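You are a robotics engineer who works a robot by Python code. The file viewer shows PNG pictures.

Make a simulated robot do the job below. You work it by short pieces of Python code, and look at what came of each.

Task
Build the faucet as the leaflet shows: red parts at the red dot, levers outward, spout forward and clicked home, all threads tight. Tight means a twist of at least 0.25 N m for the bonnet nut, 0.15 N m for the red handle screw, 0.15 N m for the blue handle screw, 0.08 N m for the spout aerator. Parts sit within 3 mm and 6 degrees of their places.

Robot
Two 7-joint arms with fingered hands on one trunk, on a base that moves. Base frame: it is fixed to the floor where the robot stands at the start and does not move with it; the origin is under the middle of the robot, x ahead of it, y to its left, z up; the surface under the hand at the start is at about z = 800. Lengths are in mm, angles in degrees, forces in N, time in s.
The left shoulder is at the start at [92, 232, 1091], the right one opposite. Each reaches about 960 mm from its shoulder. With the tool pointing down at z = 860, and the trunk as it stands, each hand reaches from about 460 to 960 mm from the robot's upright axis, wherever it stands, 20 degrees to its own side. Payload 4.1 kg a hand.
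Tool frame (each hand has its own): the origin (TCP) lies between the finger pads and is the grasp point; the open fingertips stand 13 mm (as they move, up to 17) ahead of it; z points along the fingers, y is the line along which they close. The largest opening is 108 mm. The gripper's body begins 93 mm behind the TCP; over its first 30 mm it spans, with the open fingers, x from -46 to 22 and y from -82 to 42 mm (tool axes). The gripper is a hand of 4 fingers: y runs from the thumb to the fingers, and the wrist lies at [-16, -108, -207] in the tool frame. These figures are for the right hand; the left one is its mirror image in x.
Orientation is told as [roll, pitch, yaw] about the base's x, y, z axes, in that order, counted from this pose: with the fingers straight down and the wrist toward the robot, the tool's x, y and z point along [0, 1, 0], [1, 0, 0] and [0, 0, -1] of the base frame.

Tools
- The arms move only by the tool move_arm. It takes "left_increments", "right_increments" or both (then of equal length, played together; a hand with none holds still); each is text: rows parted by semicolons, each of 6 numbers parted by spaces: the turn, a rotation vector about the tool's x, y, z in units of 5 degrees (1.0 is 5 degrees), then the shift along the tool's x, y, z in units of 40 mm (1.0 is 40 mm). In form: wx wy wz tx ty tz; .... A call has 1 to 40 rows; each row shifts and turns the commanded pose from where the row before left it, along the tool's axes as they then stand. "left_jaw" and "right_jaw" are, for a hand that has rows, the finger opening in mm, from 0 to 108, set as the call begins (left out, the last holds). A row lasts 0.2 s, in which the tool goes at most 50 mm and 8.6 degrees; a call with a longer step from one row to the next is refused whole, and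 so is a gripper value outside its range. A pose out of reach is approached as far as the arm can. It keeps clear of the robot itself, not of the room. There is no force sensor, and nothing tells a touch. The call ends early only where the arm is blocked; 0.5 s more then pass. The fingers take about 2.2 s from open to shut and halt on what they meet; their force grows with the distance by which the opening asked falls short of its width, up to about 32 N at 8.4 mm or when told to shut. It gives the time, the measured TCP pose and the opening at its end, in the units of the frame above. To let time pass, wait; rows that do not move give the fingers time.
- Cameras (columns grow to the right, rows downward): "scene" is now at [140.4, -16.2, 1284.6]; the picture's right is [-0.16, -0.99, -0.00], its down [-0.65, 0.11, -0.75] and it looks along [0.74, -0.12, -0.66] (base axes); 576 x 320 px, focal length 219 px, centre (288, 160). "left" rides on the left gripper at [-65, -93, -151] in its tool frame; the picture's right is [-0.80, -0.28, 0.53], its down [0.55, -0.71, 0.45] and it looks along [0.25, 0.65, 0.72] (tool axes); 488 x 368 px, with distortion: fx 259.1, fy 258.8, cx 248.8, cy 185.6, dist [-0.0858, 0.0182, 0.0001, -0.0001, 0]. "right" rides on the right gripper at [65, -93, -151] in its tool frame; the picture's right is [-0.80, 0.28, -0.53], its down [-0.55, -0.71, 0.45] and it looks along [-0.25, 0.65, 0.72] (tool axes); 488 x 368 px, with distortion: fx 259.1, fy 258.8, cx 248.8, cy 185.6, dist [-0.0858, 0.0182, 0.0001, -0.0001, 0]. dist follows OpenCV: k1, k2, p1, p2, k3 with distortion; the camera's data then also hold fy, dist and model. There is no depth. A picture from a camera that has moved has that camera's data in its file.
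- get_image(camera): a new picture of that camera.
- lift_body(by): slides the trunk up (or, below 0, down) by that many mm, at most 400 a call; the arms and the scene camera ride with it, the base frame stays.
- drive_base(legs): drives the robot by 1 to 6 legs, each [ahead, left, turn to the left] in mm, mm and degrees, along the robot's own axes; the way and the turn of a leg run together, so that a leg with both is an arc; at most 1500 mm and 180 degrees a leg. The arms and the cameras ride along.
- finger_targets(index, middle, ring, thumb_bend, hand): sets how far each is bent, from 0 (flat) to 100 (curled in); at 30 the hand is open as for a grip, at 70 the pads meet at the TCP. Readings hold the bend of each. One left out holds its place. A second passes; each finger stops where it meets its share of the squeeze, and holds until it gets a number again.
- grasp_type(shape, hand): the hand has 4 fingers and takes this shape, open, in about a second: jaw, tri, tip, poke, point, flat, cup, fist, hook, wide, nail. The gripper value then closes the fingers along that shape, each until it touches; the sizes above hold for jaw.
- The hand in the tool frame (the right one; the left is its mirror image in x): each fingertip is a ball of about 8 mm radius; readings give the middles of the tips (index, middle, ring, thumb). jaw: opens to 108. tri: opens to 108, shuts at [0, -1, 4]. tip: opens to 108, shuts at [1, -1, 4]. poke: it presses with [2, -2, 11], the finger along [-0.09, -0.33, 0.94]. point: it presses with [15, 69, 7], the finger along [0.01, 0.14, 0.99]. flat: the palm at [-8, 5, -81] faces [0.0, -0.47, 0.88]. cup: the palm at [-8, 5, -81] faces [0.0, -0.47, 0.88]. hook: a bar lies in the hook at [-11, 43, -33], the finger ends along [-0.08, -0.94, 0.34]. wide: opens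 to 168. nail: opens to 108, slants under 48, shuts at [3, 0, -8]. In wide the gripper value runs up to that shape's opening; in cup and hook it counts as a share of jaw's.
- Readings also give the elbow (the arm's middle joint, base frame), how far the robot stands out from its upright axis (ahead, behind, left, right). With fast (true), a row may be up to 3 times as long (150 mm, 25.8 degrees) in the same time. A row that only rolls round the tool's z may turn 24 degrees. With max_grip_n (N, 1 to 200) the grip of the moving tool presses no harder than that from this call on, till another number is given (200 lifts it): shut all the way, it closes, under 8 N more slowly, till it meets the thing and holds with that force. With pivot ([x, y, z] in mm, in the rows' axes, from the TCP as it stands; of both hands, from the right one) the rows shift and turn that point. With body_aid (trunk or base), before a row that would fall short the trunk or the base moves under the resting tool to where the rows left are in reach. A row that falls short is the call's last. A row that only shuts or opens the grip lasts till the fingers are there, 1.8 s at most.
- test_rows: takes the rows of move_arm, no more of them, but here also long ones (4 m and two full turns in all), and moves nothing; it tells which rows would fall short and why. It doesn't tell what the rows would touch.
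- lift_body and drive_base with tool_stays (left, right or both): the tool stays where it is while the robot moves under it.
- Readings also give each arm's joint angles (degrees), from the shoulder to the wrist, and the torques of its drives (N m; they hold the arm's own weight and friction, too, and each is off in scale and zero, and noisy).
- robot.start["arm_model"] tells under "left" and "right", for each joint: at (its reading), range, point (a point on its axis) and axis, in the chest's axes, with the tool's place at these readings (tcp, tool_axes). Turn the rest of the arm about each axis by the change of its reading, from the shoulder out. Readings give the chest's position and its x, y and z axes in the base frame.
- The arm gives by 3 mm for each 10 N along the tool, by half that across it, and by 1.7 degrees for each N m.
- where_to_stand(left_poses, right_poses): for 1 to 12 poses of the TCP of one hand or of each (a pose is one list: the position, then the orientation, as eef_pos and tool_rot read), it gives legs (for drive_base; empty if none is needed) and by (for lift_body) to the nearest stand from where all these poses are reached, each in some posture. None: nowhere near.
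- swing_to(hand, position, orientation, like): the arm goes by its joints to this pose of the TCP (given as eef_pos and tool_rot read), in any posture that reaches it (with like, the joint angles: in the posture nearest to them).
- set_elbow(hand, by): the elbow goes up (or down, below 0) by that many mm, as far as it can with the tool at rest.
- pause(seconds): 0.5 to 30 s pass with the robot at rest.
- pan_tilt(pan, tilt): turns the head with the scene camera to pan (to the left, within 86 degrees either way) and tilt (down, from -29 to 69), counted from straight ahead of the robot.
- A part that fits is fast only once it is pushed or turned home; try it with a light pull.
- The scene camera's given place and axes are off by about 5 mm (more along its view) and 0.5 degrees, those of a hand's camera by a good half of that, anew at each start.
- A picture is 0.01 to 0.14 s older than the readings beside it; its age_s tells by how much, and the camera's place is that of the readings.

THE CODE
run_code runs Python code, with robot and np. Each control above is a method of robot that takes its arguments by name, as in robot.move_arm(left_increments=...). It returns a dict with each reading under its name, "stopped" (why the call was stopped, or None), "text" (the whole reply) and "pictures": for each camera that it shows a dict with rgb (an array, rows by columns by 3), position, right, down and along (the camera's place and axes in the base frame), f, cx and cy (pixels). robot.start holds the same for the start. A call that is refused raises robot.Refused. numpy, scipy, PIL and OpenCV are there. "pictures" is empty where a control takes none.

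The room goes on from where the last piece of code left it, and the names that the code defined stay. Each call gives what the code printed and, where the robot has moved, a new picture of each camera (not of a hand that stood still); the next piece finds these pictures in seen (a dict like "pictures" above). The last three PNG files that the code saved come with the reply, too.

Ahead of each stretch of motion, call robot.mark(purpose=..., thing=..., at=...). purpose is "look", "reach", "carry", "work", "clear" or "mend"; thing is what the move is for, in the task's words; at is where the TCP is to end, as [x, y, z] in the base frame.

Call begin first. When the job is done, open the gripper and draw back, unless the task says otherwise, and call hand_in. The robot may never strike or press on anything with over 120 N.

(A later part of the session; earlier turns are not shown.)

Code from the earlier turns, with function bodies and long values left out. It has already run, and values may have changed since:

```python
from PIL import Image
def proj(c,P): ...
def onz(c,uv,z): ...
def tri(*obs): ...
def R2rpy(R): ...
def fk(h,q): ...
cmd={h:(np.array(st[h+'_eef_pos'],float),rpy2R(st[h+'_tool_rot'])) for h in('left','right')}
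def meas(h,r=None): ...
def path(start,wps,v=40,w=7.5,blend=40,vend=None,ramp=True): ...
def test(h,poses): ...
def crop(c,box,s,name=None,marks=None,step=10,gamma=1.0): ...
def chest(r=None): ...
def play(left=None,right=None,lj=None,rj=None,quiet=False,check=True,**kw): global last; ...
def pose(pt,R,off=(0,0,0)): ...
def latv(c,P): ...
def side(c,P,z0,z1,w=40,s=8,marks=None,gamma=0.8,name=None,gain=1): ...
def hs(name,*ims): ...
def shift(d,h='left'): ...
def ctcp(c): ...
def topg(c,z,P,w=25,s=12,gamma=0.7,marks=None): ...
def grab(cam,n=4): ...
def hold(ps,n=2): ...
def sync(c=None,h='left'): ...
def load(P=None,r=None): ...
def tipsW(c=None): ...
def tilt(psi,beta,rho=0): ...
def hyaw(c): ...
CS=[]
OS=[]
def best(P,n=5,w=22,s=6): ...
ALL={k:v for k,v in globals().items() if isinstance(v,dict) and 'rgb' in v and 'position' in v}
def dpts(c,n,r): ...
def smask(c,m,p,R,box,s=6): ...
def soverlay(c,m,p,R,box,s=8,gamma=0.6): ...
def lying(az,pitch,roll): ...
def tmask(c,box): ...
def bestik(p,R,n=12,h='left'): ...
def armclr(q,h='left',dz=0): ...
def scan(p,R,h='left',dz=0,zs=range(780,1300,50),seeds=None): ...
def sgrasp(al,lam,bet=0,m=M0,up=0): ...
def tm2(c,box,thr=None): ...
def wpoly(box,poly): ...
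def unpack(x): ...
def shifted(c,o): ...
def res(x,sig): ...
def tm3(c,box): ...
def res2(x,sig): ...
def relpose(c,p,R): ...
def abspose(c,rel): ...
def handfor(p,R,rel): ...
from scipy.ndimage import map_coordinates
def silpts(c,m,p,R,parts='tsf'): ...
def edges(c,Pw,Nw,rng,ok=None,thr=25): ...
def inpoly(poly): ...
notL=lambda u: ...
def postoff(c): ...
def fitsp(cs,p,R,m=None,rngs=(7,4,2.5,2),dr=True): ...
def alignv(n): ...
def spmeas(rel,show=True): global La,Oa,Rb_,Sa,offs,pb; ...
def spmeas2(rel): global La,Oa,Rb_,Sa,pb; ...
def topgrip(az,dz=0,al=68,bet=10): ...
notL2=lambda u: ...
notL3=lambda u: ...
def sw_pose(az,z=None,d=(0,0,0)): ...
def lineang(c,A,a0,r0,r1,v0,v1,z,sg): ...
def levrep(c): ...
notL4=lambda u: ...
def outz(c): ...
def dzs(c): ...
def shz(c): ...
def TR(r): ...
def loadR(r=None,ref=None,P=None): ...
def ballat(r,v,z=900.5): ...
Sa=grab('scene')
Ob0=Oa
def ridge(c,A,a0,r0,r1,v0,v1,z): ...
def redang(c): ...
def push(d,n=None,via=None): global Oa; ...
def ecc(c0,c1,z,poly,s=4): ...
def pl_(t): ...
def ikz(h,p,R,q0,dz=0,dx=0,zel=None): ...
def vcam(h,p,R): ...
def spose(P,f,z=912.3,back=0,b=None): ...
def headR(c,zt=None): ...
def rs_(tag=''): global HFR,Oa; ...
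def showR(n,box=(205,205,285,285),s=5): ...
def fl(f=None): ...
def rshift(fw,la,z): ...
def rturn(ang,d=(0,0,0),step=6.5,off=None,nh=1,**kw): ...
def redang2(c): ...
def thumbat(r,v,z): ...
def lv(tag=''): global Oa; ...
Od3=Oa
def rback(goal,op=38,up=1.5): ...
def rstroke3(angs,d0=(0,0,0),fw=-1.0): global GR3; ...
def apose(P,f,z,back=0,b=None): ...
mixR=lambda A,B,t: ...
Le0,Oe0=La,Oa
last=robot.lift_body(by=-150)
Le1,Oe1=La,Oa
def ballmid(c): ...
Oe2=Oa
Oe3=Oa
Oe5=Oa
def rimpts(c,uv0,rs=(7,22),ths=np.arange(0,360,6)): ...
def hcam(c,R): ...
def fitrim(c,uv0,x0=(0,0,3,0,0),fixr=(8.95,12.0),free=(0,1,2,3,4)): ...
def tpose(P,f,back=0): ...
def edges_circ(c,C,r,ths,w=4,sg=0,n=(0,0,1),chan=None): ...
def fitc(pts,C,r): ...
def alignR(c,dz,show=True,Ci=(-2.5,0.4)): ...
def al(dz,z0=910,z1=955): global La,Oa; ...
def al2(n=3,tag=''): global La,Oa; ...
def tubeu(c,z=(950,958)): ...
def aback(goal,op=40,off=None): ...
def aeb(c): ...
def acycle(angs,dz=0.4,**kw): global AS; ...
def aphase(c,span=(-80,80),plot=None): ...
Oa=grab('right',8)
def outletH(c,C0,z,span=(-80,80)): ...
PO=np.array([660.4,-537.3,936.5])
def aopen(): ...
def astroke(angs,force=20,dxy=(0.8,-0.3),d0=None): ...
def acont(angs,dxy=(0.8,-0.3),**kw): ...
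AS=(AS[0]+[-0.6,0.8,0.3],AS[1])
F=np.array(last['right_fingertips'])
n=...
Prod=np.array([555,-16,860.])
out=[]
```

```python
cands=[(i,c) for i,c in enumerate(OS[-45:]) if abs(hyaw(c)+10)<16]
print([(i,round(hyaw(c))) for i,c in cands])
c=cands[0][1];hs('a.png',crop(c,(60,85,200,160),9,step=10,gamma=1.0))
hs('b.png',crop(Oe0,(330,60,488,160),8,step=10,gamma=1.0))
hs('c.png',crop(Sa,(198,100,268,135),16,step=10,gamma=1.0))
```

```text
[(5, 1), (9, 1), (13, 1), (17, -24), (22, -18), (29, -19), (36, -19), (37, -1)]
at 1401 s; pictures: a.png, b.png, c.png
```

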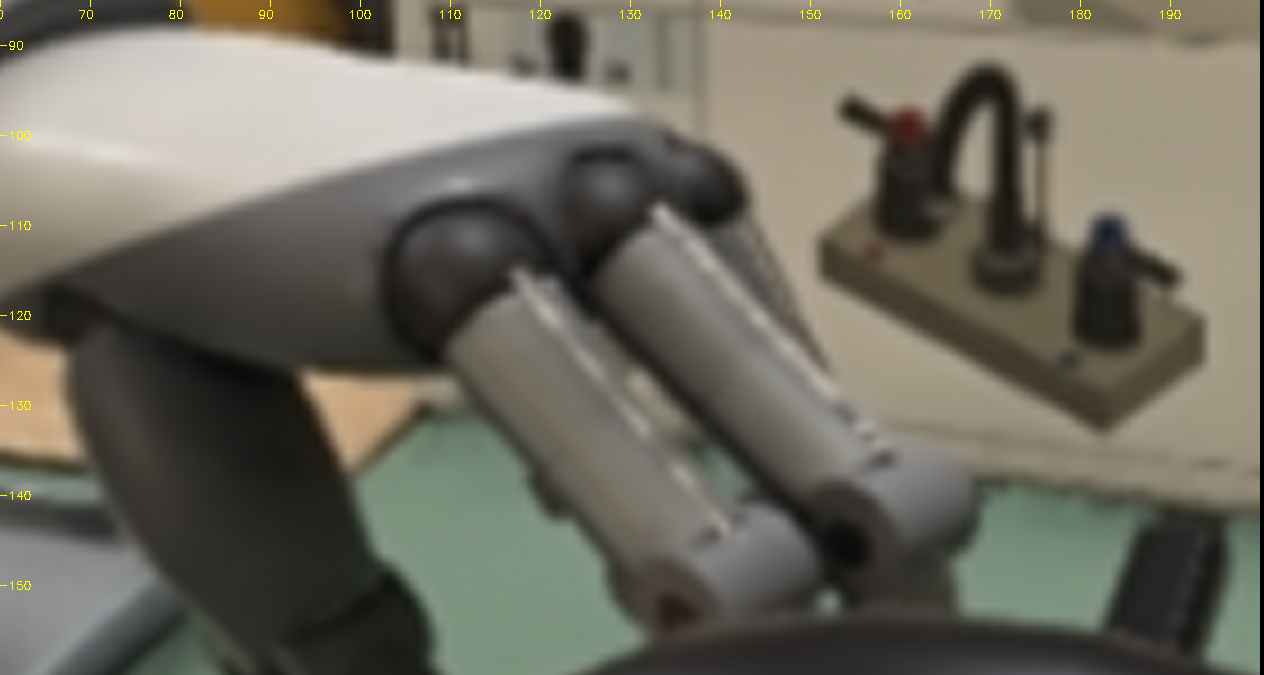

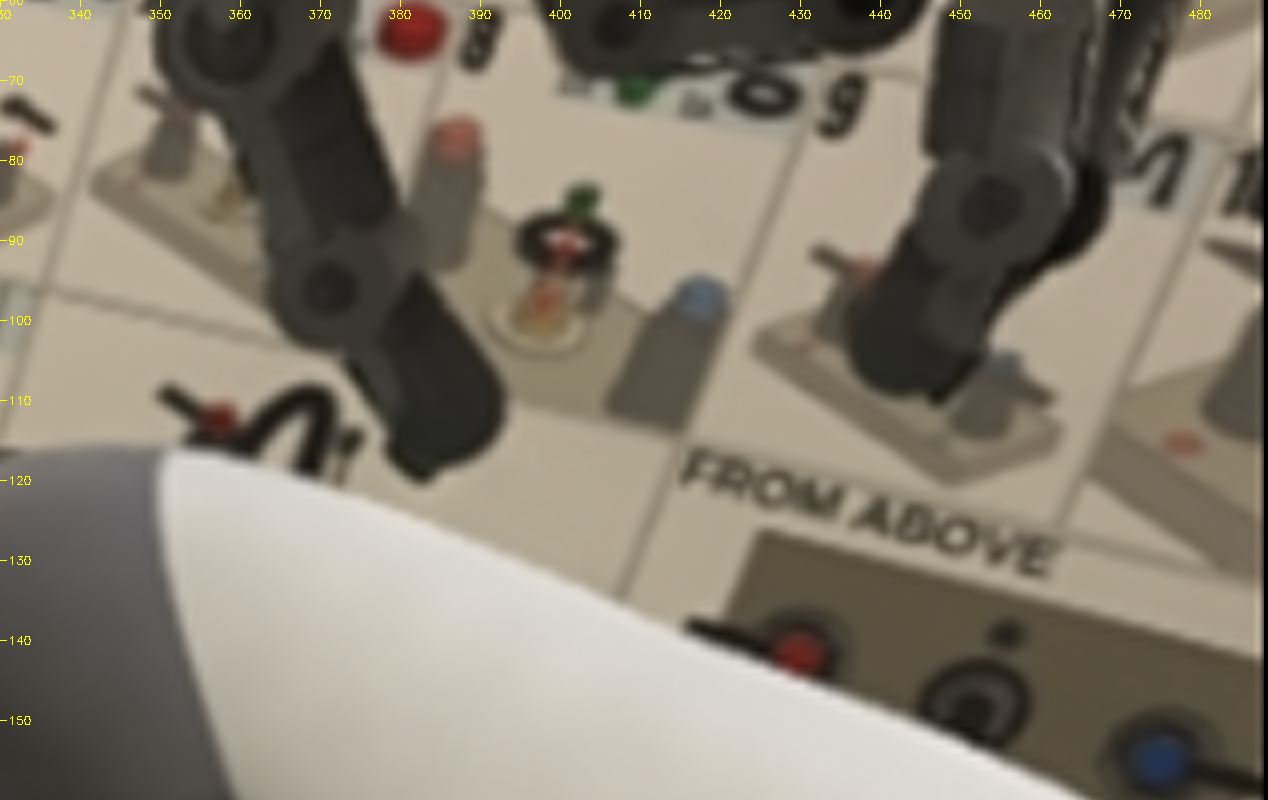

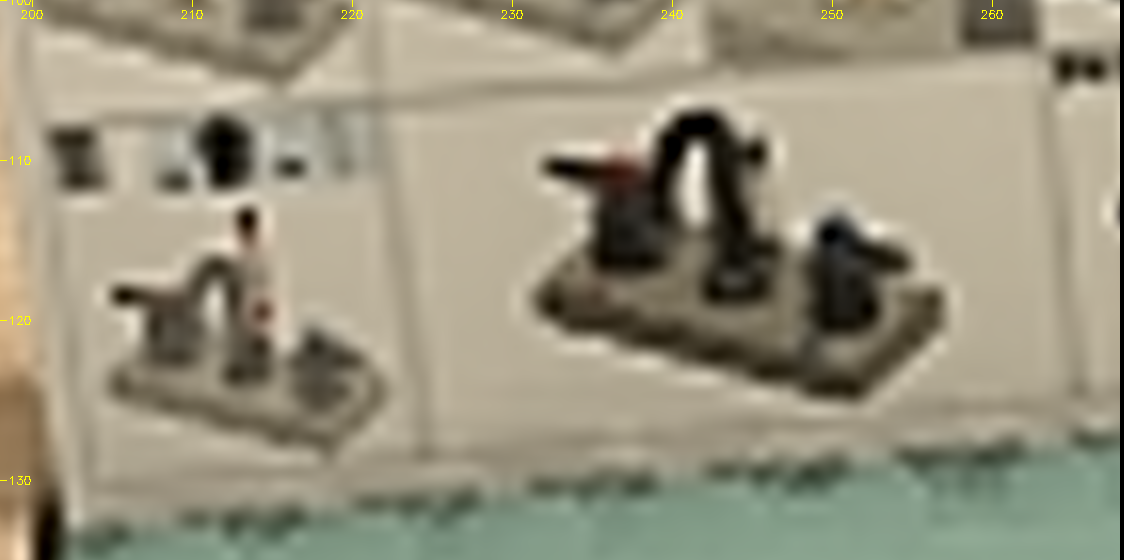

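```python
c1=[c for c in OS[-12:]]
for c in c1[-9:]: print(round(hyaw(c)),proj(c,np.array([629,-405,861.])).round(),end='; ')
c=OS[-8];hs('a.png',*[topg(c,860.5,(629,-405),20,9,0.6) for c in(OS[-9],OS[-8],OS[-7],OS[-1])])
print()
for T,psi,b in[((612,-562,925),-20,38),((605,-560,925),-10,38),((600,-555,925),-5,45),((600,-560,915),0,50),((595,-560,900),5,60)]:
    c=vcam('right',T,tilt(psi,-b));v=c['position']-[629,-405,861]
    print(T,psi,b,'cam',c['position'].round(),'d',round(np.linalg.norm(v)),'az',round(np.degrees(np.arctan2(v[1],v[0]))),'el',round(np.degrees(np.arcsin(v[2]/np.linalg.norm(v)))),'guide',proj(c,np.array([629,-405,861.])).round(),'top',proj(c,np.array([629,-405,965.])).round())
for P,ps_ in[((555,-16,887),(-45,-25,0)),((629,-405,950),(-20,0,14))]:
    for p_ in ps_: print(P,p_,[(z,m,c_,q) for z,m,c_,q in scan(P,tilt(p_,90),zs=[950,1050,1150])])
```

```text
-19 [106. 324.]; -1 [113. 280.]; 17 [134. 244.]; 35 [161. 217.]; 53 [188. 196.]; -55 [132. 431.]; -55 [131. 431.]; -42 [112. 393.]; -29 [108. 355.]; 
(612, -562, 925) -20 38 cam [ 508. -568. 1084.] d 302 az -127 el 48 guide [ 92. 270.] top [ 18. 202.]
(605, -560, 925) -10 38 cam [ 504. -584. 1084.] d 312 az -125 el 46 guide [110. 241.] top [ 51. 169.]
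(600, -555, 925) -5 45 cam [ 500. -606. 1078.] d 323 az -123 el 42 guide [136. 238.] top [ 81. 170.]
(600, -560, 915) 0 50 cam [ 505. -633. 1062.] d 329 az -119 el 38 guide [145. 231.] top [ 88. 163.]
(595, -560, 900) 5 60 cam [ 508. -666. 1032.] d 334 az -115 el 31 guide [165. 225.] top [104. 161.]
(555, -16, 887) -45 [(950, 16, 2, [43, 62, -61, 65, -8, 88, 156]), (950, 4, 2, [40, 61, -34, 71, 160, -88, -1]), (1050, 27, 2, [66, 67, -108, 72, 20, 88, 135])]
(555, -16, 887) -25 [(950, 18, 2, [28, 69, -50, 84, -3, 63, 154]), (1050, 40, 2, [54, 79, -92, 90, 25, 64, 132]), (1150, 6, 2, [91, 66, -140, 75, -128, -83, -50])]
(555, -16, 887) 0 [(950, 35, 2, [8, 74, -36, 108, 16, 29, 135]), (1050, 28, 2, [32, 87, -69, 115, 52, 36, 106]), (1050, 11, 2, [32, 86, -53, 100, -152, -37, -40]), (1150, 12, 2, [84, 84, -135, 117, 72, 56, 91]), (1150, 17, 2, [85, 82, -129, 95, -117, -59, -65])]
(629, -405, 950) -20 [(950, 39, 0, [59, 42, -69, 104, 55, 4, 104]), (950, 37, 0, [59, 42, -62, 106, 95, -4, 66]), (1050, 16, 32, [76, 45, -79, 88, -148, -18, -38]), (1050, 37, 30, [76, 46, -87, 106, 94, 18, 78]), (1150, 32, 65, [95, 42, -114, 106, 101, 40, 83]), (1150, 31, 65, [96, 40, -116, 82, -103, -42, -63])]
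(629, -405, 950) 0 [(950, 25, 37, [59, 42, -74, 100, -53, -19, -146]), (1050, 45, 56, [77, 45, -96, 99, -62, -31, -121]), (1050, 7, 55, [75, 47, -79, 114, 157, 31, 17]), (1150, 25, 65, [96, 41, -122, 99, -60, -48, -105]), (1150, 20, 65, [95, 43, -105, 116, 144, 47, 45])]
(629, -405, 950) 14 [(950, 8, 47, [61, 40, -81, 109, -36, -45, -163]), (1050, 29, 65, [79, 42, -102, 108, -39, -53, -142]), (1150, 22, 65, [97, 37, -124, 108, -37, -64, -122])]
at 1401 s; pictures: a.png
```

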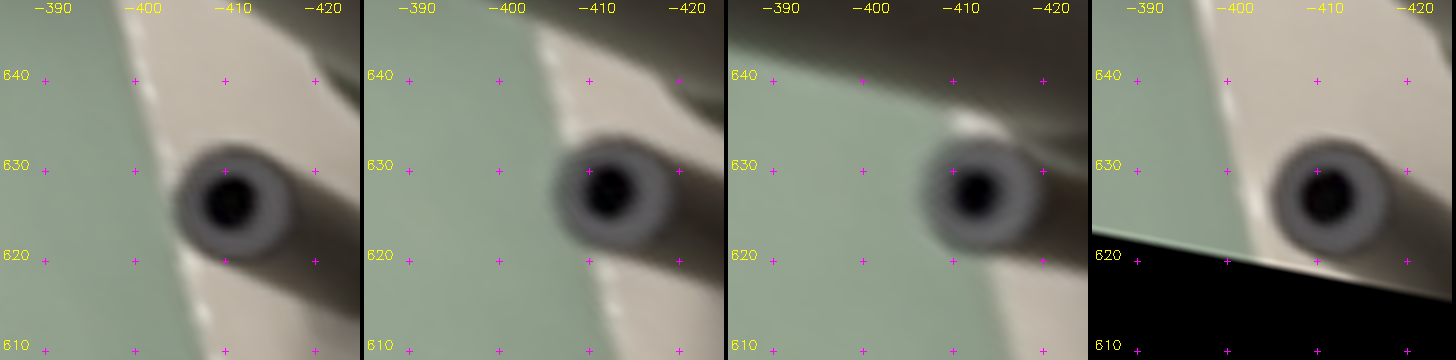

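```python
def rodfit(cs,zs=(840,850,860,870,880,895),P=(555,-16)):
    out=[]
    for c in cs:
        e,d=latv(c,np.r_[P,0]);g=np.asarray(c['rgb'],np.float32);k=(g[...,0]-g[...,2])/(g.sum(2)+30);us=np.arange(-9,9,0.1);o=[]
        for z in zs:
            uv=proj(c,np.array([P[0],P[1],z])+us[:,None]*e);p=map_coordinates(k,[uv[:,1]-.5,uv[:,0]-.5],order=1);w=np.clip(p-(p.min()+p.max())/2,0,None);o.append((w*us).sum()/w.sum())
        out.append((e[:2].round(2),np.round(o,1)))
    return out
for k,x in zip(['Lr','Lc','L6','Oe1','Oe2','Oe5','Sa'],rodfit([ALL['Lr'],ALL['Lc'],ALL['L6'],Oe1,Oe2,Oe5,Sa])): print(k,x)
BL=80;PSL=-25;RL=tilt(PSL,BL);OFFL=np.array([0,0,2.8])
def lpose(P,back=0,R=None):
    R=RL if R is None else R;u=np.array([np.cos(np.radians(PSL+90)),np.sin(np.radians(PSL+90)),0]);return pose(np.array(P,float)+back*u,R,OFFL)
sync(grab('left'))
wl=[((715,-300,935),mixR(cmd['left'][1],RL,0.15)),((640,-60,965),mixR(cmd['left'][1],RL,0.75)),lpose((555,-14,925),55),lpose((555,-14,893),30)]
pl=hold(path(cmd['left'],wl,v=36,w=7,blend=70),2)
OB=(np.array([603,-563,926.]),tilt(-10,-38))
pr=[cmd['right']]*3+hold(path(cmd['right'],[shift(rshift(-36,0,-3),'right'),OB],v=16,w=6,blend=20),1)
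print(len(pl),len(pr));test('left',pl);test('right',pr)
q0=last['left_joint angles']
for p_,R_ in pl[::3]:
    q0,el,e,m=ikz('left',p_,R_,q0);c_,A_=chest();print(p_.round(),q0.round().astype(int),el,(c_+A_@fk('left',q0)[2][5]).round(),m)
```

```text
Lr (array([-0.95, -0.3 ]), array([3.4, 3.4, 3.4, 3.3, 3.1, 3. ]))
Lc (array([-0.95, -0.31]), array([3.7, 3.9, 3.9, 3.8, 3.6, 3.5]))
L6 (array([-0.9 ,  0.43]), array([-0.4, -0.2, -0.1,  3.1,  3.4, -0.3]))
Oe1 (array([ 0.94, -0.33]), array([ 0.5,  0.3, -0.1, -0.3, -0.5, -0.7]))
Oe2 (array([ 0.92, -0.38]), array([ 0.5,  0.2, -0.1, -0.4, -0.7, -0.7]))
Oe5 (array([ 0.92, -0.39]), array([1.5, 1.2, 0.9, 0.6, 0.2, 0.1]))
Sa (array([ 0.6, -0.8]), array([ 0.5,  0.4, -0.6, -0.5, -1.8, -0.9]))
18 12
every row is in reach
left fingertips at the last pose, as now bent (base frame): [[593.0, -1.0, 902.0], [593.0, 3.0, 884.0], [591.0, 77.0, 878.0], [543.0, 26.0, 892.0]]
every row is in reach
right fingertips at the last pose, as now bent (base frame): [[622.0, -563.0, 921.0], [598.0, -609.0, 967.0], [593.0, -628.0, 962.0], [589.0, -560.0, 920.0]]
[ 735. -341.  876.] [  90   26 -122   41   25   67   90] [ 478.  -35. 1079.] [ 789. -149.  999.] 25
[ 709. -279.  936.] [  92   41 -115   59   21   63  101] [ 458.   53. 1123.] [ 762.  -74. 1037.] 32
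[ 677. -178.  950.] [  87   56 -112   71   22   63  111] [ 413.  145. 1125.] [ 719.   41. 1021.] 35
[643. -77. 959.] [  83   69 -111   78   23   66  122] [ 354.  213. 1125.] [ 666.  152. 1003.] 36
[595.  13. 936.] [  75   79 -111   83   25   69  130] [ 290.  262. 1117.] [592. 246. 960.] 36
[569.  16. 893.] [  68   81 -109   87   25   66  128] [ 273.  273. 1099.] [558. 249. 913.] 38
at 1401 s; pictures: scene
```

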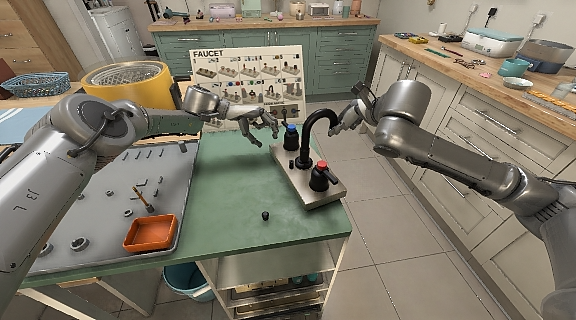

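```python
robot.mark(purpose='reach',thing='lift rod',at=wl[-1][0].round().tolist())
r=play(left=pl,right=pr,lj=30,rj=44);print(load().round(1),last['left_elbow'],last['left_fingertips'])
La=grab('left',8);Oa=grab('right',12);Sb=grab('scene',8);Lg1,Og1=La,Oa
hs('a.png',side(La,Prod,800,920,30,5.5,[(tipsW(La)[[0,1,3]],(0,255,255))],0.7),topg(Oa,860.5,(627,-411),20,12,0.6))
print(rodfit([La],zs=(880,884,895)),ctcp(La)[0],La['position'])
```

```text
left t 1406.0 pos [571.7  15.6 894. ] rot [-79.9, -0.1, -25.0] err [ 2.86 -0.09  0.51] [ 0.05 -0.13  0.  ] open 29.7 q [  76   80 -120   87   31   68  123] 
right t 1406.0 pos [ 609.3 -563.   922. ] rot [37.9, -0.1, -9.8] err [ 6.3  0.  -4. ] [-0.12 -0.08  0.2 ] open 44.9 q [ 30  74 -26 130  58 -55  84] 
[-0.8 -2.   1.4 -0.2 -0.1  0.7] [284.6, 261.0, 1118.8] [[-8.8, 22.1, 3.3], [9.0, 22.1, 4.0], [27.4, -7.0, -60.5], [1.8, -23.5, 2.7]]
[(array([-1.  , -0.05]), array([3.9, 1.4, 1.5]))] [571.28  14.99 895.29] [544.91 176.65 984.27]
at 1406 s; pictures: scene, right, left, a.png
```

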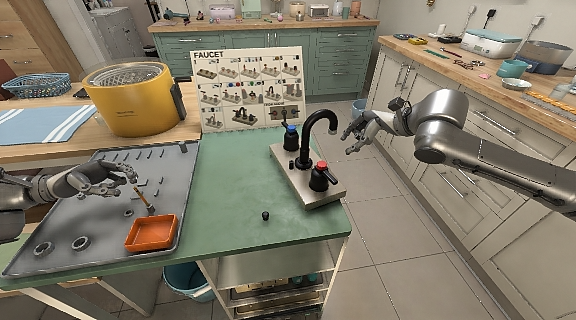

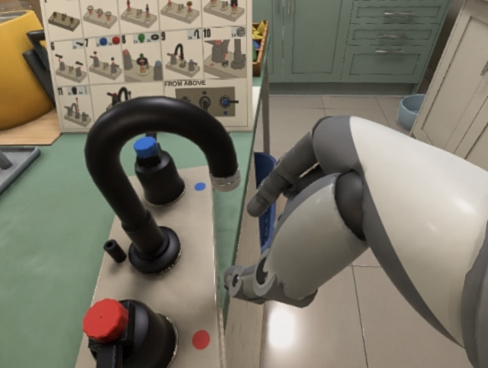

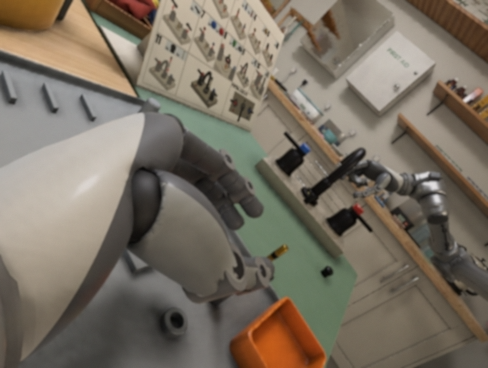

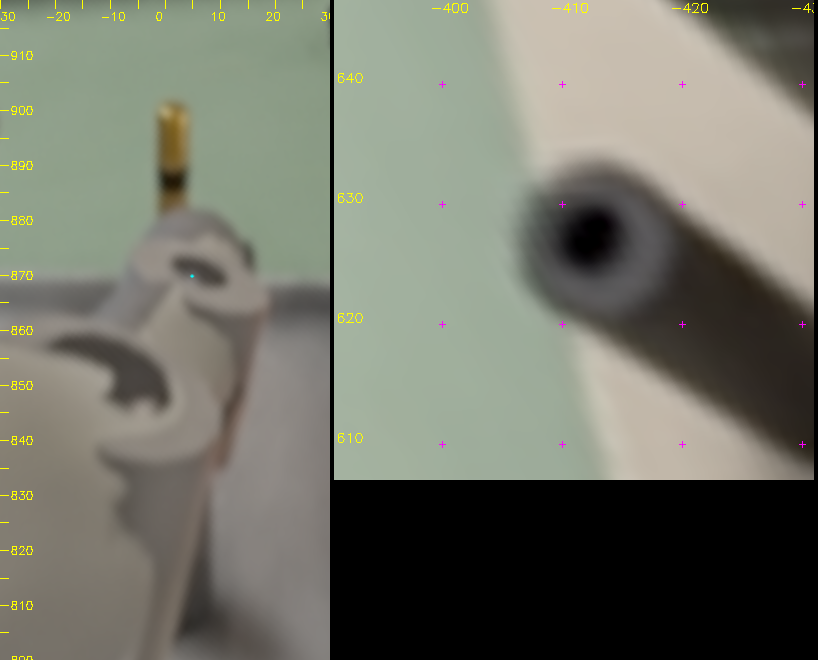

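```python
def banduv(c,P):
    e,d=latv(c,P);g=np.asarray(c['rgb'],np.float32);k=(g[...,0]-g[...,2])/(g.sum(2)+30);us=np.arange(-9,9,0.1)
    uv=proj(c,np.array([P[0],P[1],P[2]+6.5])+us[:,None]*e);p=map_coordinates(k,[uv[:,1]-.5,uv[:,0]-.5],order=1);w=np.clip(p-(p.min()+p.max())/2,0,None);u=(w*us).sum()/w.sum()
    zs=np.arange(-7,7,0.1);W=np.array(P)+u*e+zs[:,None]*np.array([0,0,1.]);uv=proj(c,W);p=map_coordinates(g[...,0],[uv[:,1]-.5,uv[:,0]-.5],order=1);w=np.clip(p.min()+0.5*(np.median(p)-p.min())-p,0,None)
    return (w[:,None]*uv).sum(0)/w.sum()
Pb=np.array([553.5,-19,887.])
def up(c,dz):
    d=dict(c);d['position']=c['position']+[0,0,dz];return d
V=[ALL['Lr'],ALL['Lc'],ALL['L6'],ALL['L3'],Lg1,up(Oe1,1.5),up(Oe2,1.5),up(Oe5,1.5),up(Oe0,1.5),up(Oe3,1.5)]
obs=[(c,banduv(c,Pb)) for c in V];print(tri(*obs),tri(*obs[4:]),tri(*obs[:5]))
print(onz(La,obs[4][1],886.5))
```

```text
(array([553.55, -18.58, 886.74]), [2.06, 2.06, 4.91, 6.06, 1.29, 0.44, 2.07, 1.65, 1.29, 3.43]) (array([554.48, -18.13, 886.77]), [1.57, 0.86, 2.21, 1.41, 0.96, 2.95]) (array([552.58, -19.13, 885.79]), [0.93, 1.29, 4.87, 5.45, 1.43])
[553.54 -16.72 886.5 ]
at 1406 s; pictures: none, as the robot has not moved
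```

```python
tg=lpose((553.6,-17.8,884.3));pm=(ctcp(La)[0]+meas('left')[0])/2;t=shift(tg[0]-pm)
robot.mark(purpose='reach',thing='lift rod',at=tg[0].round().tolist())
r=play(left=hold(path(cmd['left'],[t],v=12),1),lj=24);print(load().round(1),last['left_fingertips'])
La=grab('left',8);Lg2=La;Sb=grab('scene',8);pm=(ctcp(La)[0]+meas('left')[0])/2;print(ctcp(La)[0],pm)
hs('a.png',side(La,np.array([553.6,-17.8,887]),850,920,30,8,[(tipsW(La)[[0,1,3]],(0,255,255))],0.7),crop(La,(215,205,305,295),6.2,gamma=0.7,marks=[tipsW(La)[[0,1,3]]]))
Image.fromarray(side(Sb,np.array([553.6,-17.8,887]),800,930,60,5,None,0.8)).save('b.png')
```

```text
left t 1407.6 pos [553.8 -16.1 885.8] rot [-79.9, -0.1, -25.0] err [ 1.68 -1.19  2.17] [ 0.05 -0.13  0.  ] open 23.5 q [  75   80 -119   94   32   62  120] 
[-0.7 -1.1  1.1 -0.2 -0.1  0.7] [[-8.2, 20.4, 4.8], [8.3, 20.1, 3.8], [27.3, -7.6, -59.4], [0.9, -19.6, 3.1]]
[553.62 -15.98 884.97] [553.71 -16.04 885.38]
at 1408 s; pictures: scene, left, a.png, b.png
```

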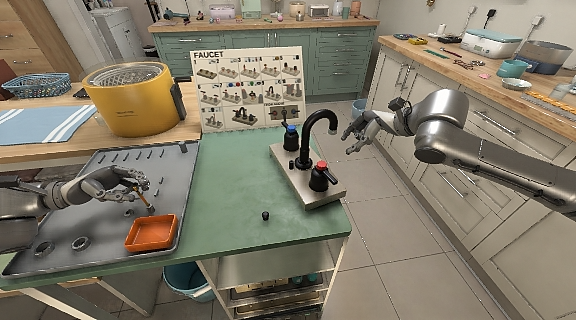

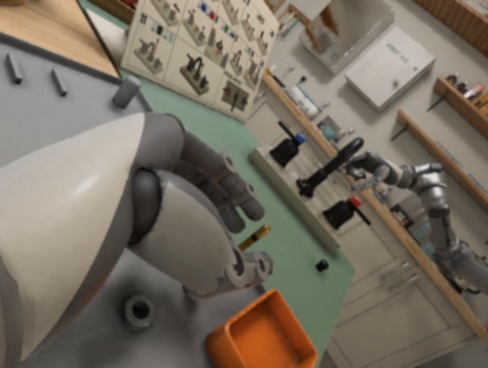

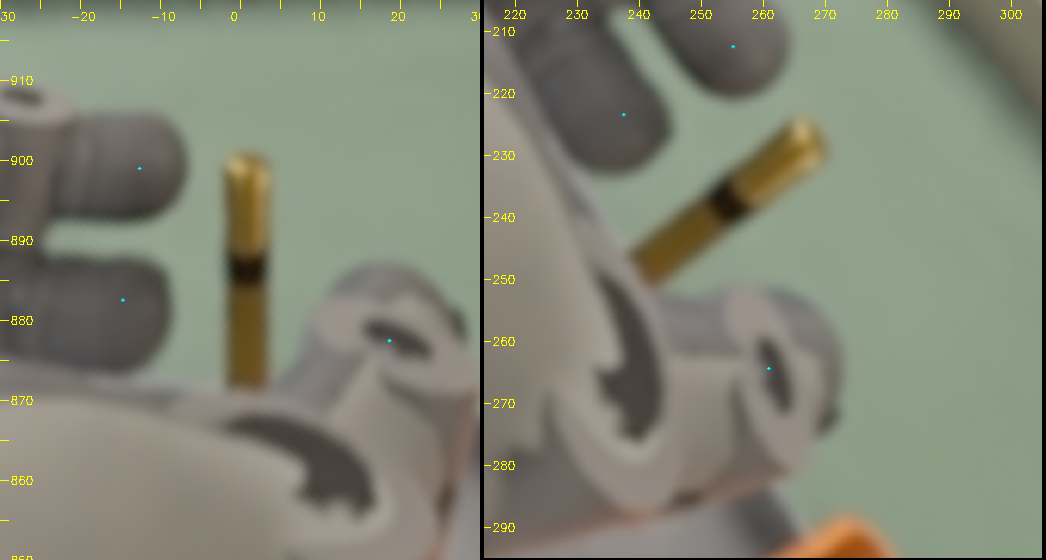

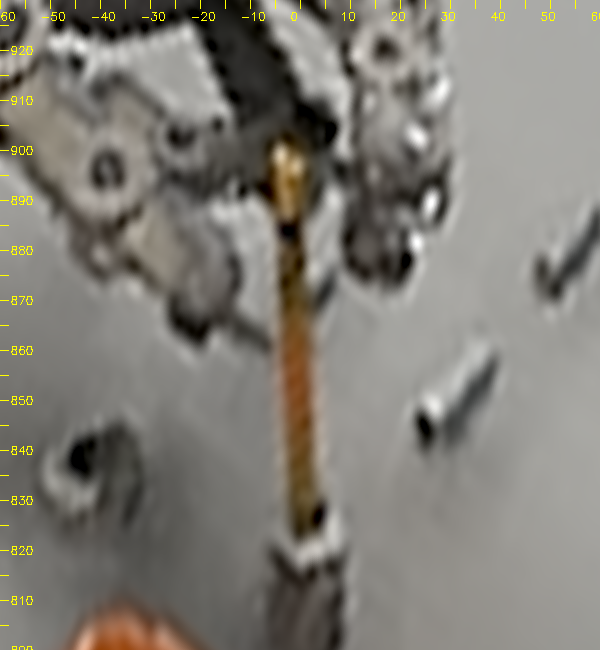

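```python
robot.mark(purpose='reach',thing='lift rod',at=cmd['left'][0].round().tolist())
r=play(left=hold([shift((0.4,0.9,-0.6))],5),lj=0,max_grip_n=8);print(load().round(1),last['left_fingertips'])
La=grab('left',8);Lg3=La;Sb=grab('scene',8)
hs('a.png',side(La,np.array([553.6,-17.8,887]),850,920,30,8,[(tipsW(La)[[0,1,3]],(0,255,255))],0.7),side(Sb,np.array([553.6,-17.8,887]),800,930,60,4.3,None,0.8))
```

```text
left t 1409.3 pos [554.6 -14.2 882.8] rot [-79.9, -0.1, -25.0] err [ 2.08 -0.19 -0.23] [ 0.05 -0.13  0.  ] open 3.4 q [  74   80 -119   94   32   62  120] 
[-1.6 -1.   1.4 -0.2 -0.1  0.8] [[-10.4, 6.9, 3.7], [9.3, 7.2, 3.1], [26.8, -6.9, -63.9], [-0.9, -10.5, 3.2]]
at 1409 s; pictures: scene, left, a.png
```

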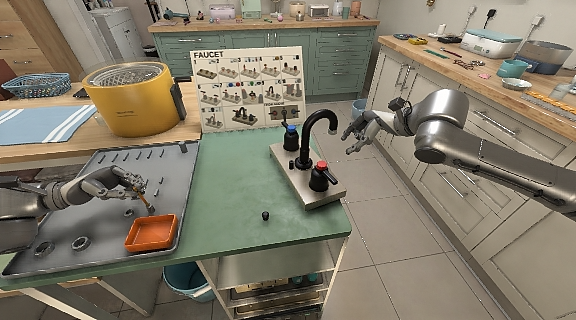

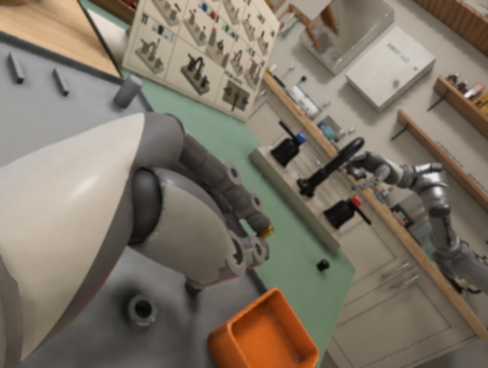

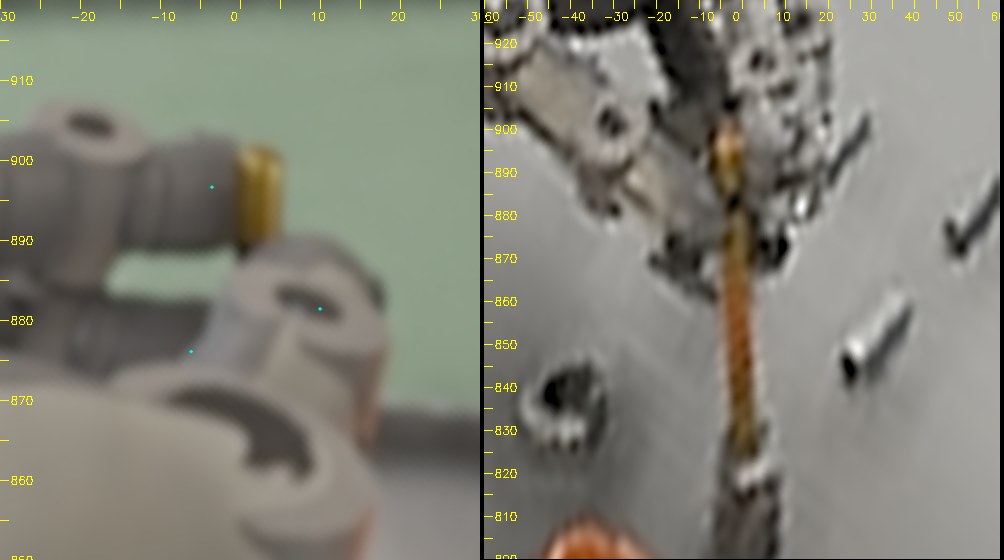

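```python
t=shift((0,0,45));robot.mark(purpose='carry',thing='lift rod',at=t[0].round().tolist())
r=play(left=hold(path(cmd['left'],[t],v=9),1),lj=0,max_grip_n=10);print(load().round(1),last['left_fingertips'])
La=grab('left',8);Lg4=La;Sb=grab('scene',12);Sg4=Sb
hs('a.png',side(La,np.array([553.6,-17.8,887]),830,960,40,5,[(tipsW(La)[[0,1,3]],(0,255,255))],0.7),side(Sb,np.array([553.6,-17.8,887]),800,960,60,4,None,0.8))
```

```text
left t 1411.4 pos [552.2 -13.3 928.4] rot [-79.9, -0.1, -25.0] err [-0.32  0.71  0.37] [ 0.05 -0.13  0.  ] open 1.9 q [  78   84 -118   97   29   61  125] 
[-1.7 -1.6  1.  -0.4 -0.1  0.9] [[-8.7, 8.1, 3.8], [9.9, 6.0, 3.8], [27.0, -4.1, -70.8], [-1.1, -9.7, 1.8]]
at 1411 s; pictures: scene, left, a.png
```

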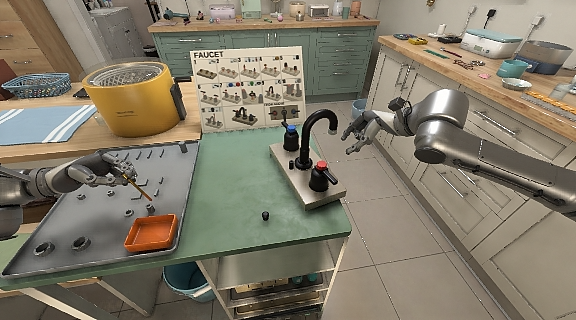

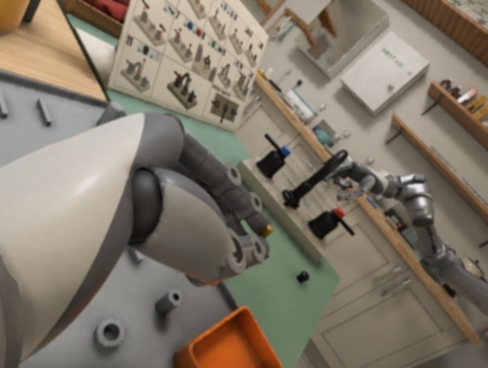

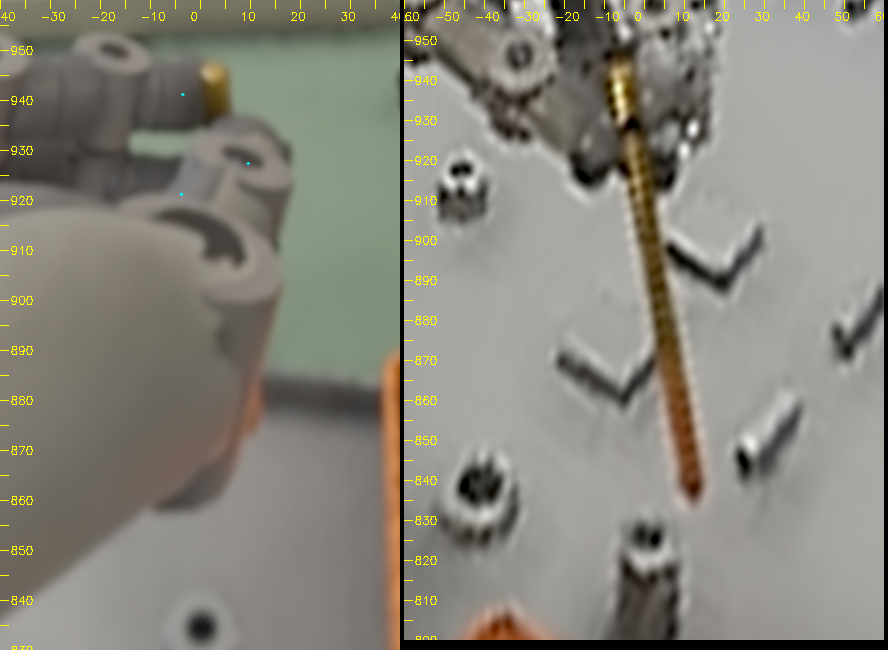

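```python
hs('a.png',crop(La,(170,205,300,305),7,gamma=0.7,marks=[tipsW(La)[[0,1,3]]]),crop(Sb,(115,160,165,215),12,gamma=0.8,step=5,marks=[tipsW(La)[[0,1,3]]]))
hs('b.png',crop(Lg3,(170,205,300,305),7,gamma=0.7))
```

```text
at 1411 s; pictures: a.png, b.png
```

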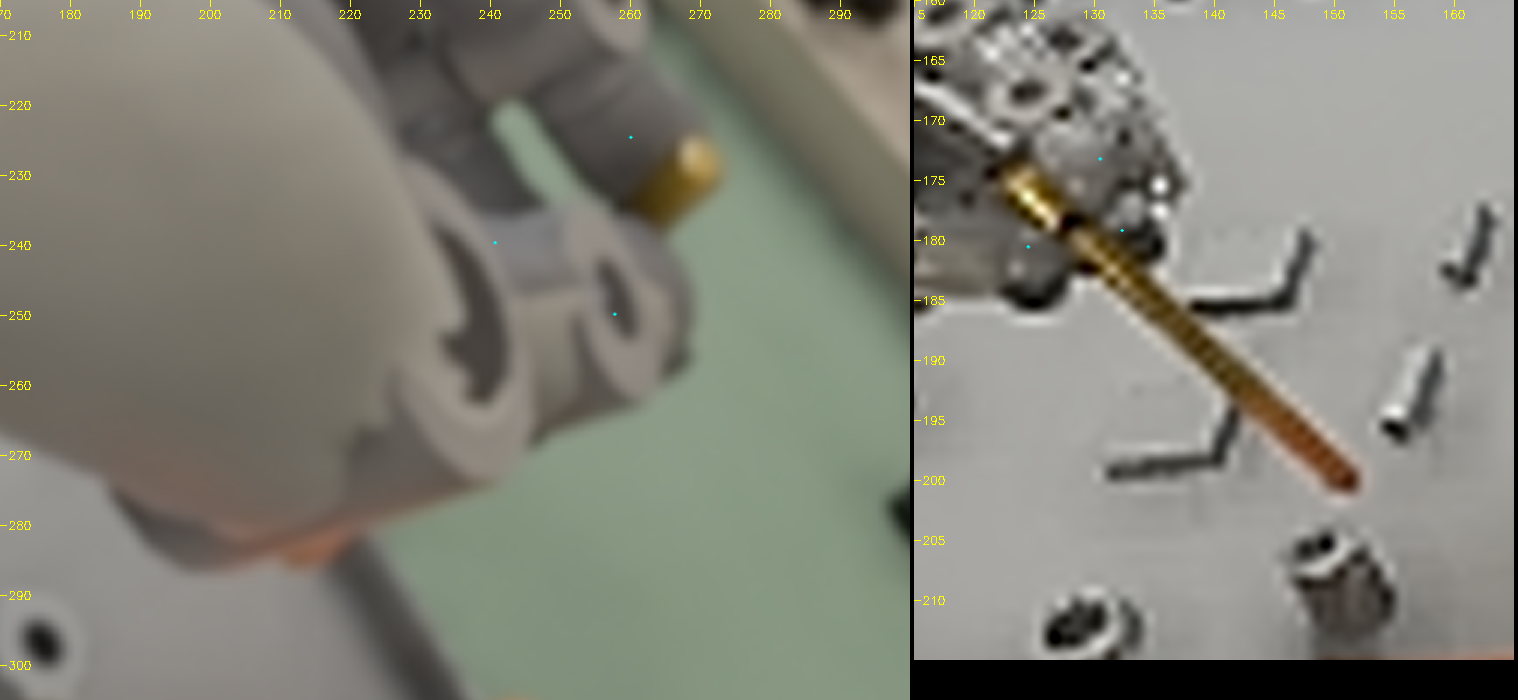

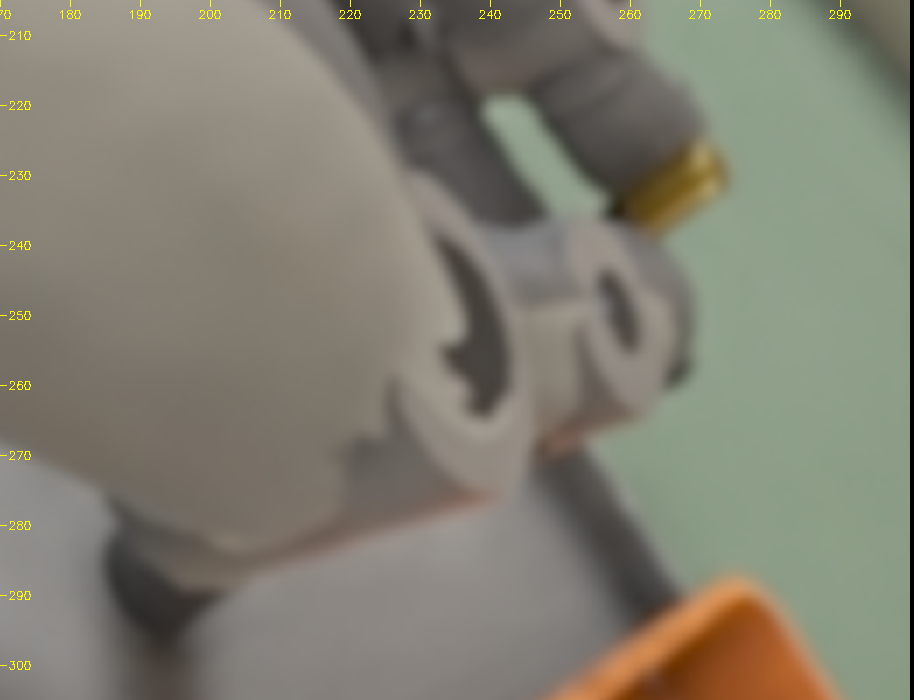

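```python
A_,ea=tri((La,(270,228)),(Sb,(123.3,174.6)));B_,eb=tri((La,(213.5,283.3)),(Sb,(151,200)))
print(A_,ea,B_,eb,np.linalg.norm(A_-B_));p_,R_=ctcp(La);print('tool',R_.T@(A_-p_),R_.T@(B_-p_));d=(B_-A_)/np.linalg.norm(B_-A_);print(d,np.degrees(np.arccos(-d[2])))
print(proj(Sb,tipsW(La)[[0,1,3]]))
```

```text
[549.28 -14.19 946.09] [2.27, 0.7] [544.9  -40.23 857.88] [1.79, 0.66] 92.07078200738975
tool [-15.51  -3.3   -1.41] [66.88  3.33 39.14]
[-0.05 -0.28 -0.96] 16.66474443579873
[[130.53 173.25]
 [132.35 179.2 ]
 [124.53 180.57]]
at 1411 s; pictures: none, as the robot has not moved
```

```python
TIP=R_.T@(B_-p_);Rn=alignv(-d)@cmd['left'][1];print(R2rpy(Rn),Rn@(R_.T@d))
PG=np.array([627.3,-411.5,862.])
sync(La)
wp=[pose((575,-110,885),mixR(cmd['left'][1],Rn,0.3),TIP),pose(PG+[-3,45,22],Rn,TIP),pose(PG+[0,0,16],Rn,TIP)]
pl=hold(path(cmd['left'],wp,v=30,w=4,blend=50),2);print(len(pl));test('left',pl)
robot.mark(purpose='carry',thing='lift rod',at=wp[-1][0].round().tolist())
r=play(left=pl);print(load().round(1),last['left_fingertips'],last['left_elbow'])
La=grab('left',8);Oa=grab('right',12);Sb=grab('scene',12);Lh0,Oh0,Sh0=La,Oa,Sb
hs('a.png',side(Oa,PG,845,990,35,5,None,0.7),side(Sb,PG,845,990,35,5,None,0.7),side(La,PG,845,990,35,5,None,0.7))
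```

```text
[-63.91   4.38 -24.38] [-0. -0. -1.]
18
every row is in reach
left fingertips at the last pose, as now bent (base frame): [[635.0, -417.0, 961.0], [636.0, -409.0, 945.0], [660.0, -337.0, 963.0], [622.0, -405.0, 956.0]]
left t 1416.2 pos [ 630.9 -407.7  957.9] rot [-64.0, 4.3, -24.7] err [-1.12 -0.36  2.59] [-0.12 -0.04 -0.31] open 1.9 q [  92   48 -102  102   40    7  130] 
[ 1.9 -0.5  0.  -0.2  0.3 -0.4] [[-8.7, 8.1, 3.8], [9.9, 6.0, 3.8], [27.0, -4.1, -70.8], [-1.1, -9.7, 1.8]] [437.9, 85.6, 1148.9]
at 1416 s; pictures: scene, left, a.png
```

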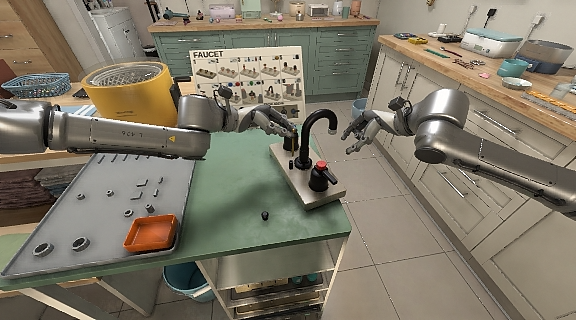

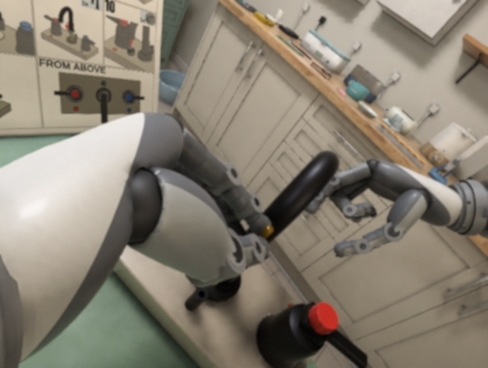

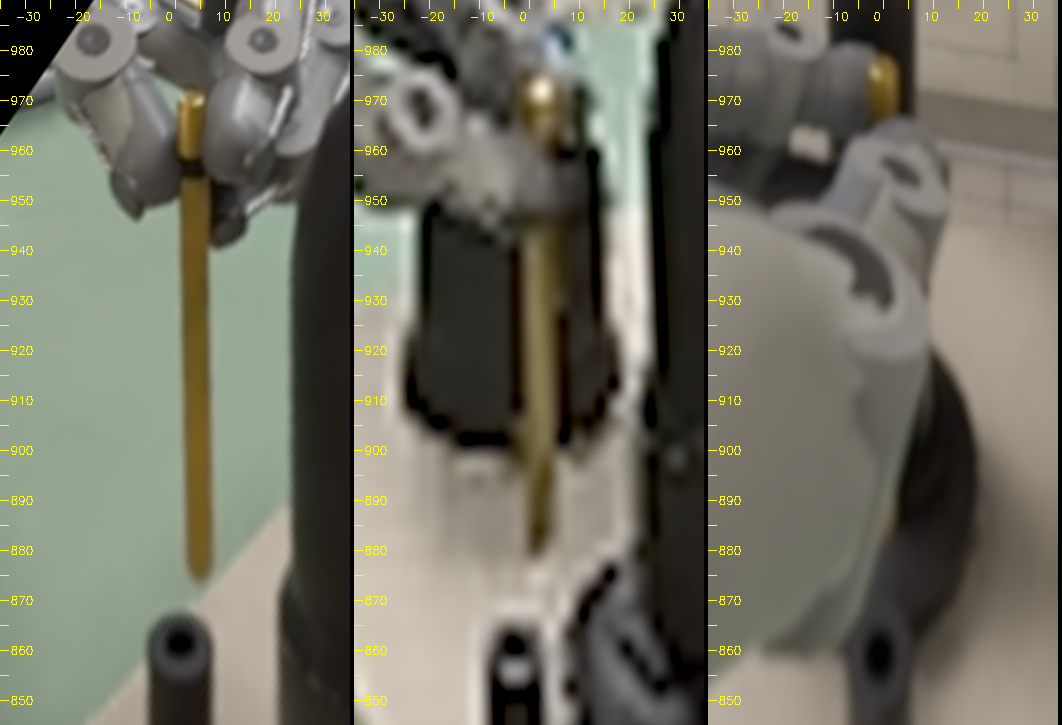

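```python
def rodu(c,z0,z1,P=None):
    P=PG if P is None else P
    e,d=latv(c,P);g=np.asarray(c['rgb'],np.float32);k=(0.5*(g[...,0]+g[...,1])-g[...,2])/(g.sum(2)+30);us=np.arange(-10,10,0.1);zs=np.arange(z0,z1,1.);o=[]
    for z in zs:
        uv=proj(c,np.array([P[0],P[1],z])+us[:,None]*e);p=map_coordinates(k,[uv[:,1]-.5,uv[:,0]-.5],order=1);w=np.clip(p-(p.min()+p.max())/2,0,None);o.append((w*us).sum()/w.sum())
    return np.polyfit(zs-862,o,1)
def holeuv(c):
    e,d=latv(c,PG);g=np.asarray(c['rgb'],np.float32).sum(2);U,Z=np.meshgrid(np.arange(-7,7,.2),np.arange(855,866,.2));W=np.array([PG[0],PG[1],0])+U[...,None]*e+Z[...,None]*np.array([0,0,1.]);uv=proj(c,W)
    p=map_coordinates(g,[uv[...,1]-.5,uv[...,0]-.5],order=3);w=np.clip(p.min()+35-p,0,None);return (w*U).sum()/w.sum(),(w*Z).sum()/w.sum()
OFX={k:Oa[k].copy() for k in('position','right','down','along')};SFX={k:Sb[k].copy() for k in('position','right','down','along')}
print('hole O',holeuv(Oa),'rod',rodu(Oa,880,930),'S rod',rodu(Sb,882,898),'hole L',holeuv(La),latv(Oa,PG)[0],latv(Sb,PG)[0],latv(La,PG)[0])
def rl(z0=848,z1=900,s=11):
    global La,Oa,Sb
    La=grab('left',10);Oa=grab('right',12);Oa.update(OFX);Sb=grab('scene',12);Sb.update(SFX)
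    hs('a.png',side(Oa,PG,z0,z1,18,s,None,0.7),side(Sb,PG,z0,z1,18,s,None,0.7),side(La,PG,z0,z1,18,s,None,0.6));print('rod O',rodu(Oa,880,925).round(2),'S',rodu(Sb,872,898).round(2),'load',load().round(1),np.array(last['left_fingertips'])[[0,1,3]].tolist())
t=shift((-0.3,5.4,-11.5));robot.mark(purpose='carry',thing='lift rod',at=t[0].round().tolist())
r=play(left=hold(path(cmd['left'],[t],v=5),1));rl()
```

```text
hole O (np.float64(1.07413215862447), np.float64(861.3518563398479)) rod [-0.02  5.32] S rod [0.05 0.54] hole L (np.float64(-0.6036072821822476), np.float64(859.0106978013778)) [ 0.83 -0.56  0.  ] [-0.19 -0.98  0.  ] [-0.98 -0.2   0.  ]
left t 1417.9 pos [ 632.3 -401.5  944.1] rot [-64.0, 4.3, -24.6] err [0.58 0.44 0.29] [-0.12 -0.04 -0.21] open 0.8 q [  90   48 -102  102   40    7  128] 
rod O [-0.12  9.91] S [-0.11  5.49] load [ 2.   0.   0.1 -0.2  0.2 -0.4] [[-11.1, 5.8, 3.5], [10.0, 5.5, 4.6], [-1.3, -8.6, 3.1]]
at 1418 s; pictures: scene, left, a.png
```

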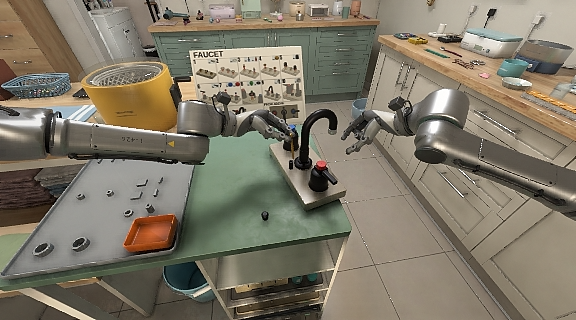

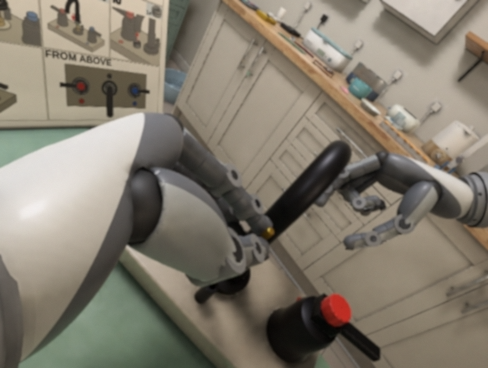

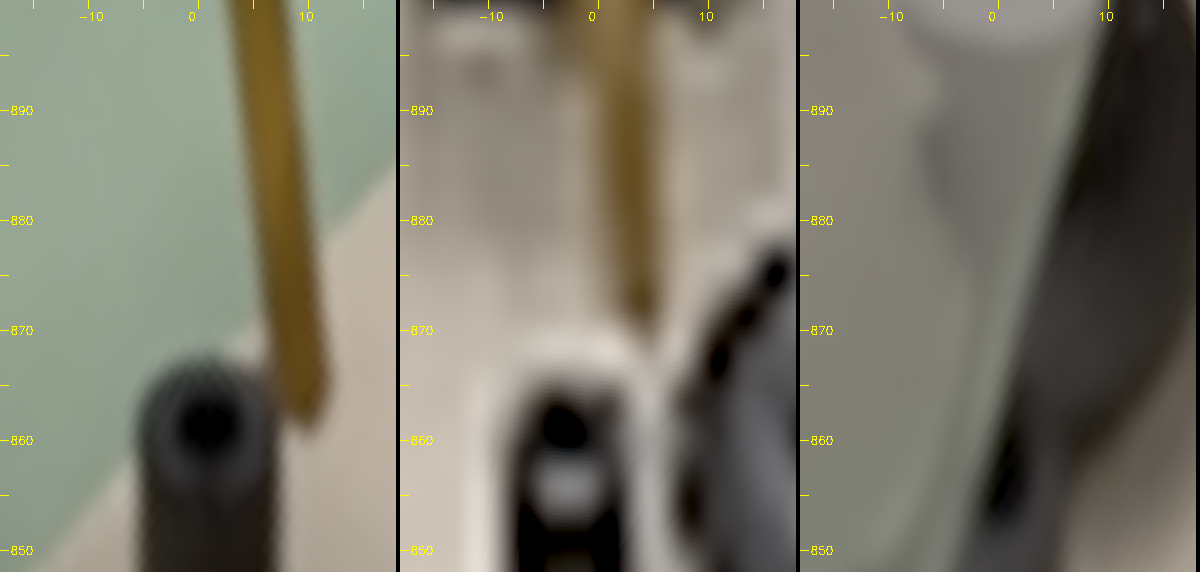

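```python
T=tipsW(La)[[0,1,3]]
hs('a.png',side(Oh0,PG,925,990,30,8,None,0.7),side(Oa,PG,912,977,30,8,None,0.7),crop(Lh0,(235,210,285,275),8,step=0,gamma=0.7),crop(La,(235,210,285,275),8,step=0,gamma=0.7))
hs('b.png',side(Oa,PG,845,975,25,6,None,0.7),side(Sb,PG,845,975,25,6,None,0.7));print(last['left_bend'],last['left_opening'])
```

```text
[70.0, 70.0, 100.0, 69.0] 0.8
at 1418 s; pictures: a.png, b.png
```

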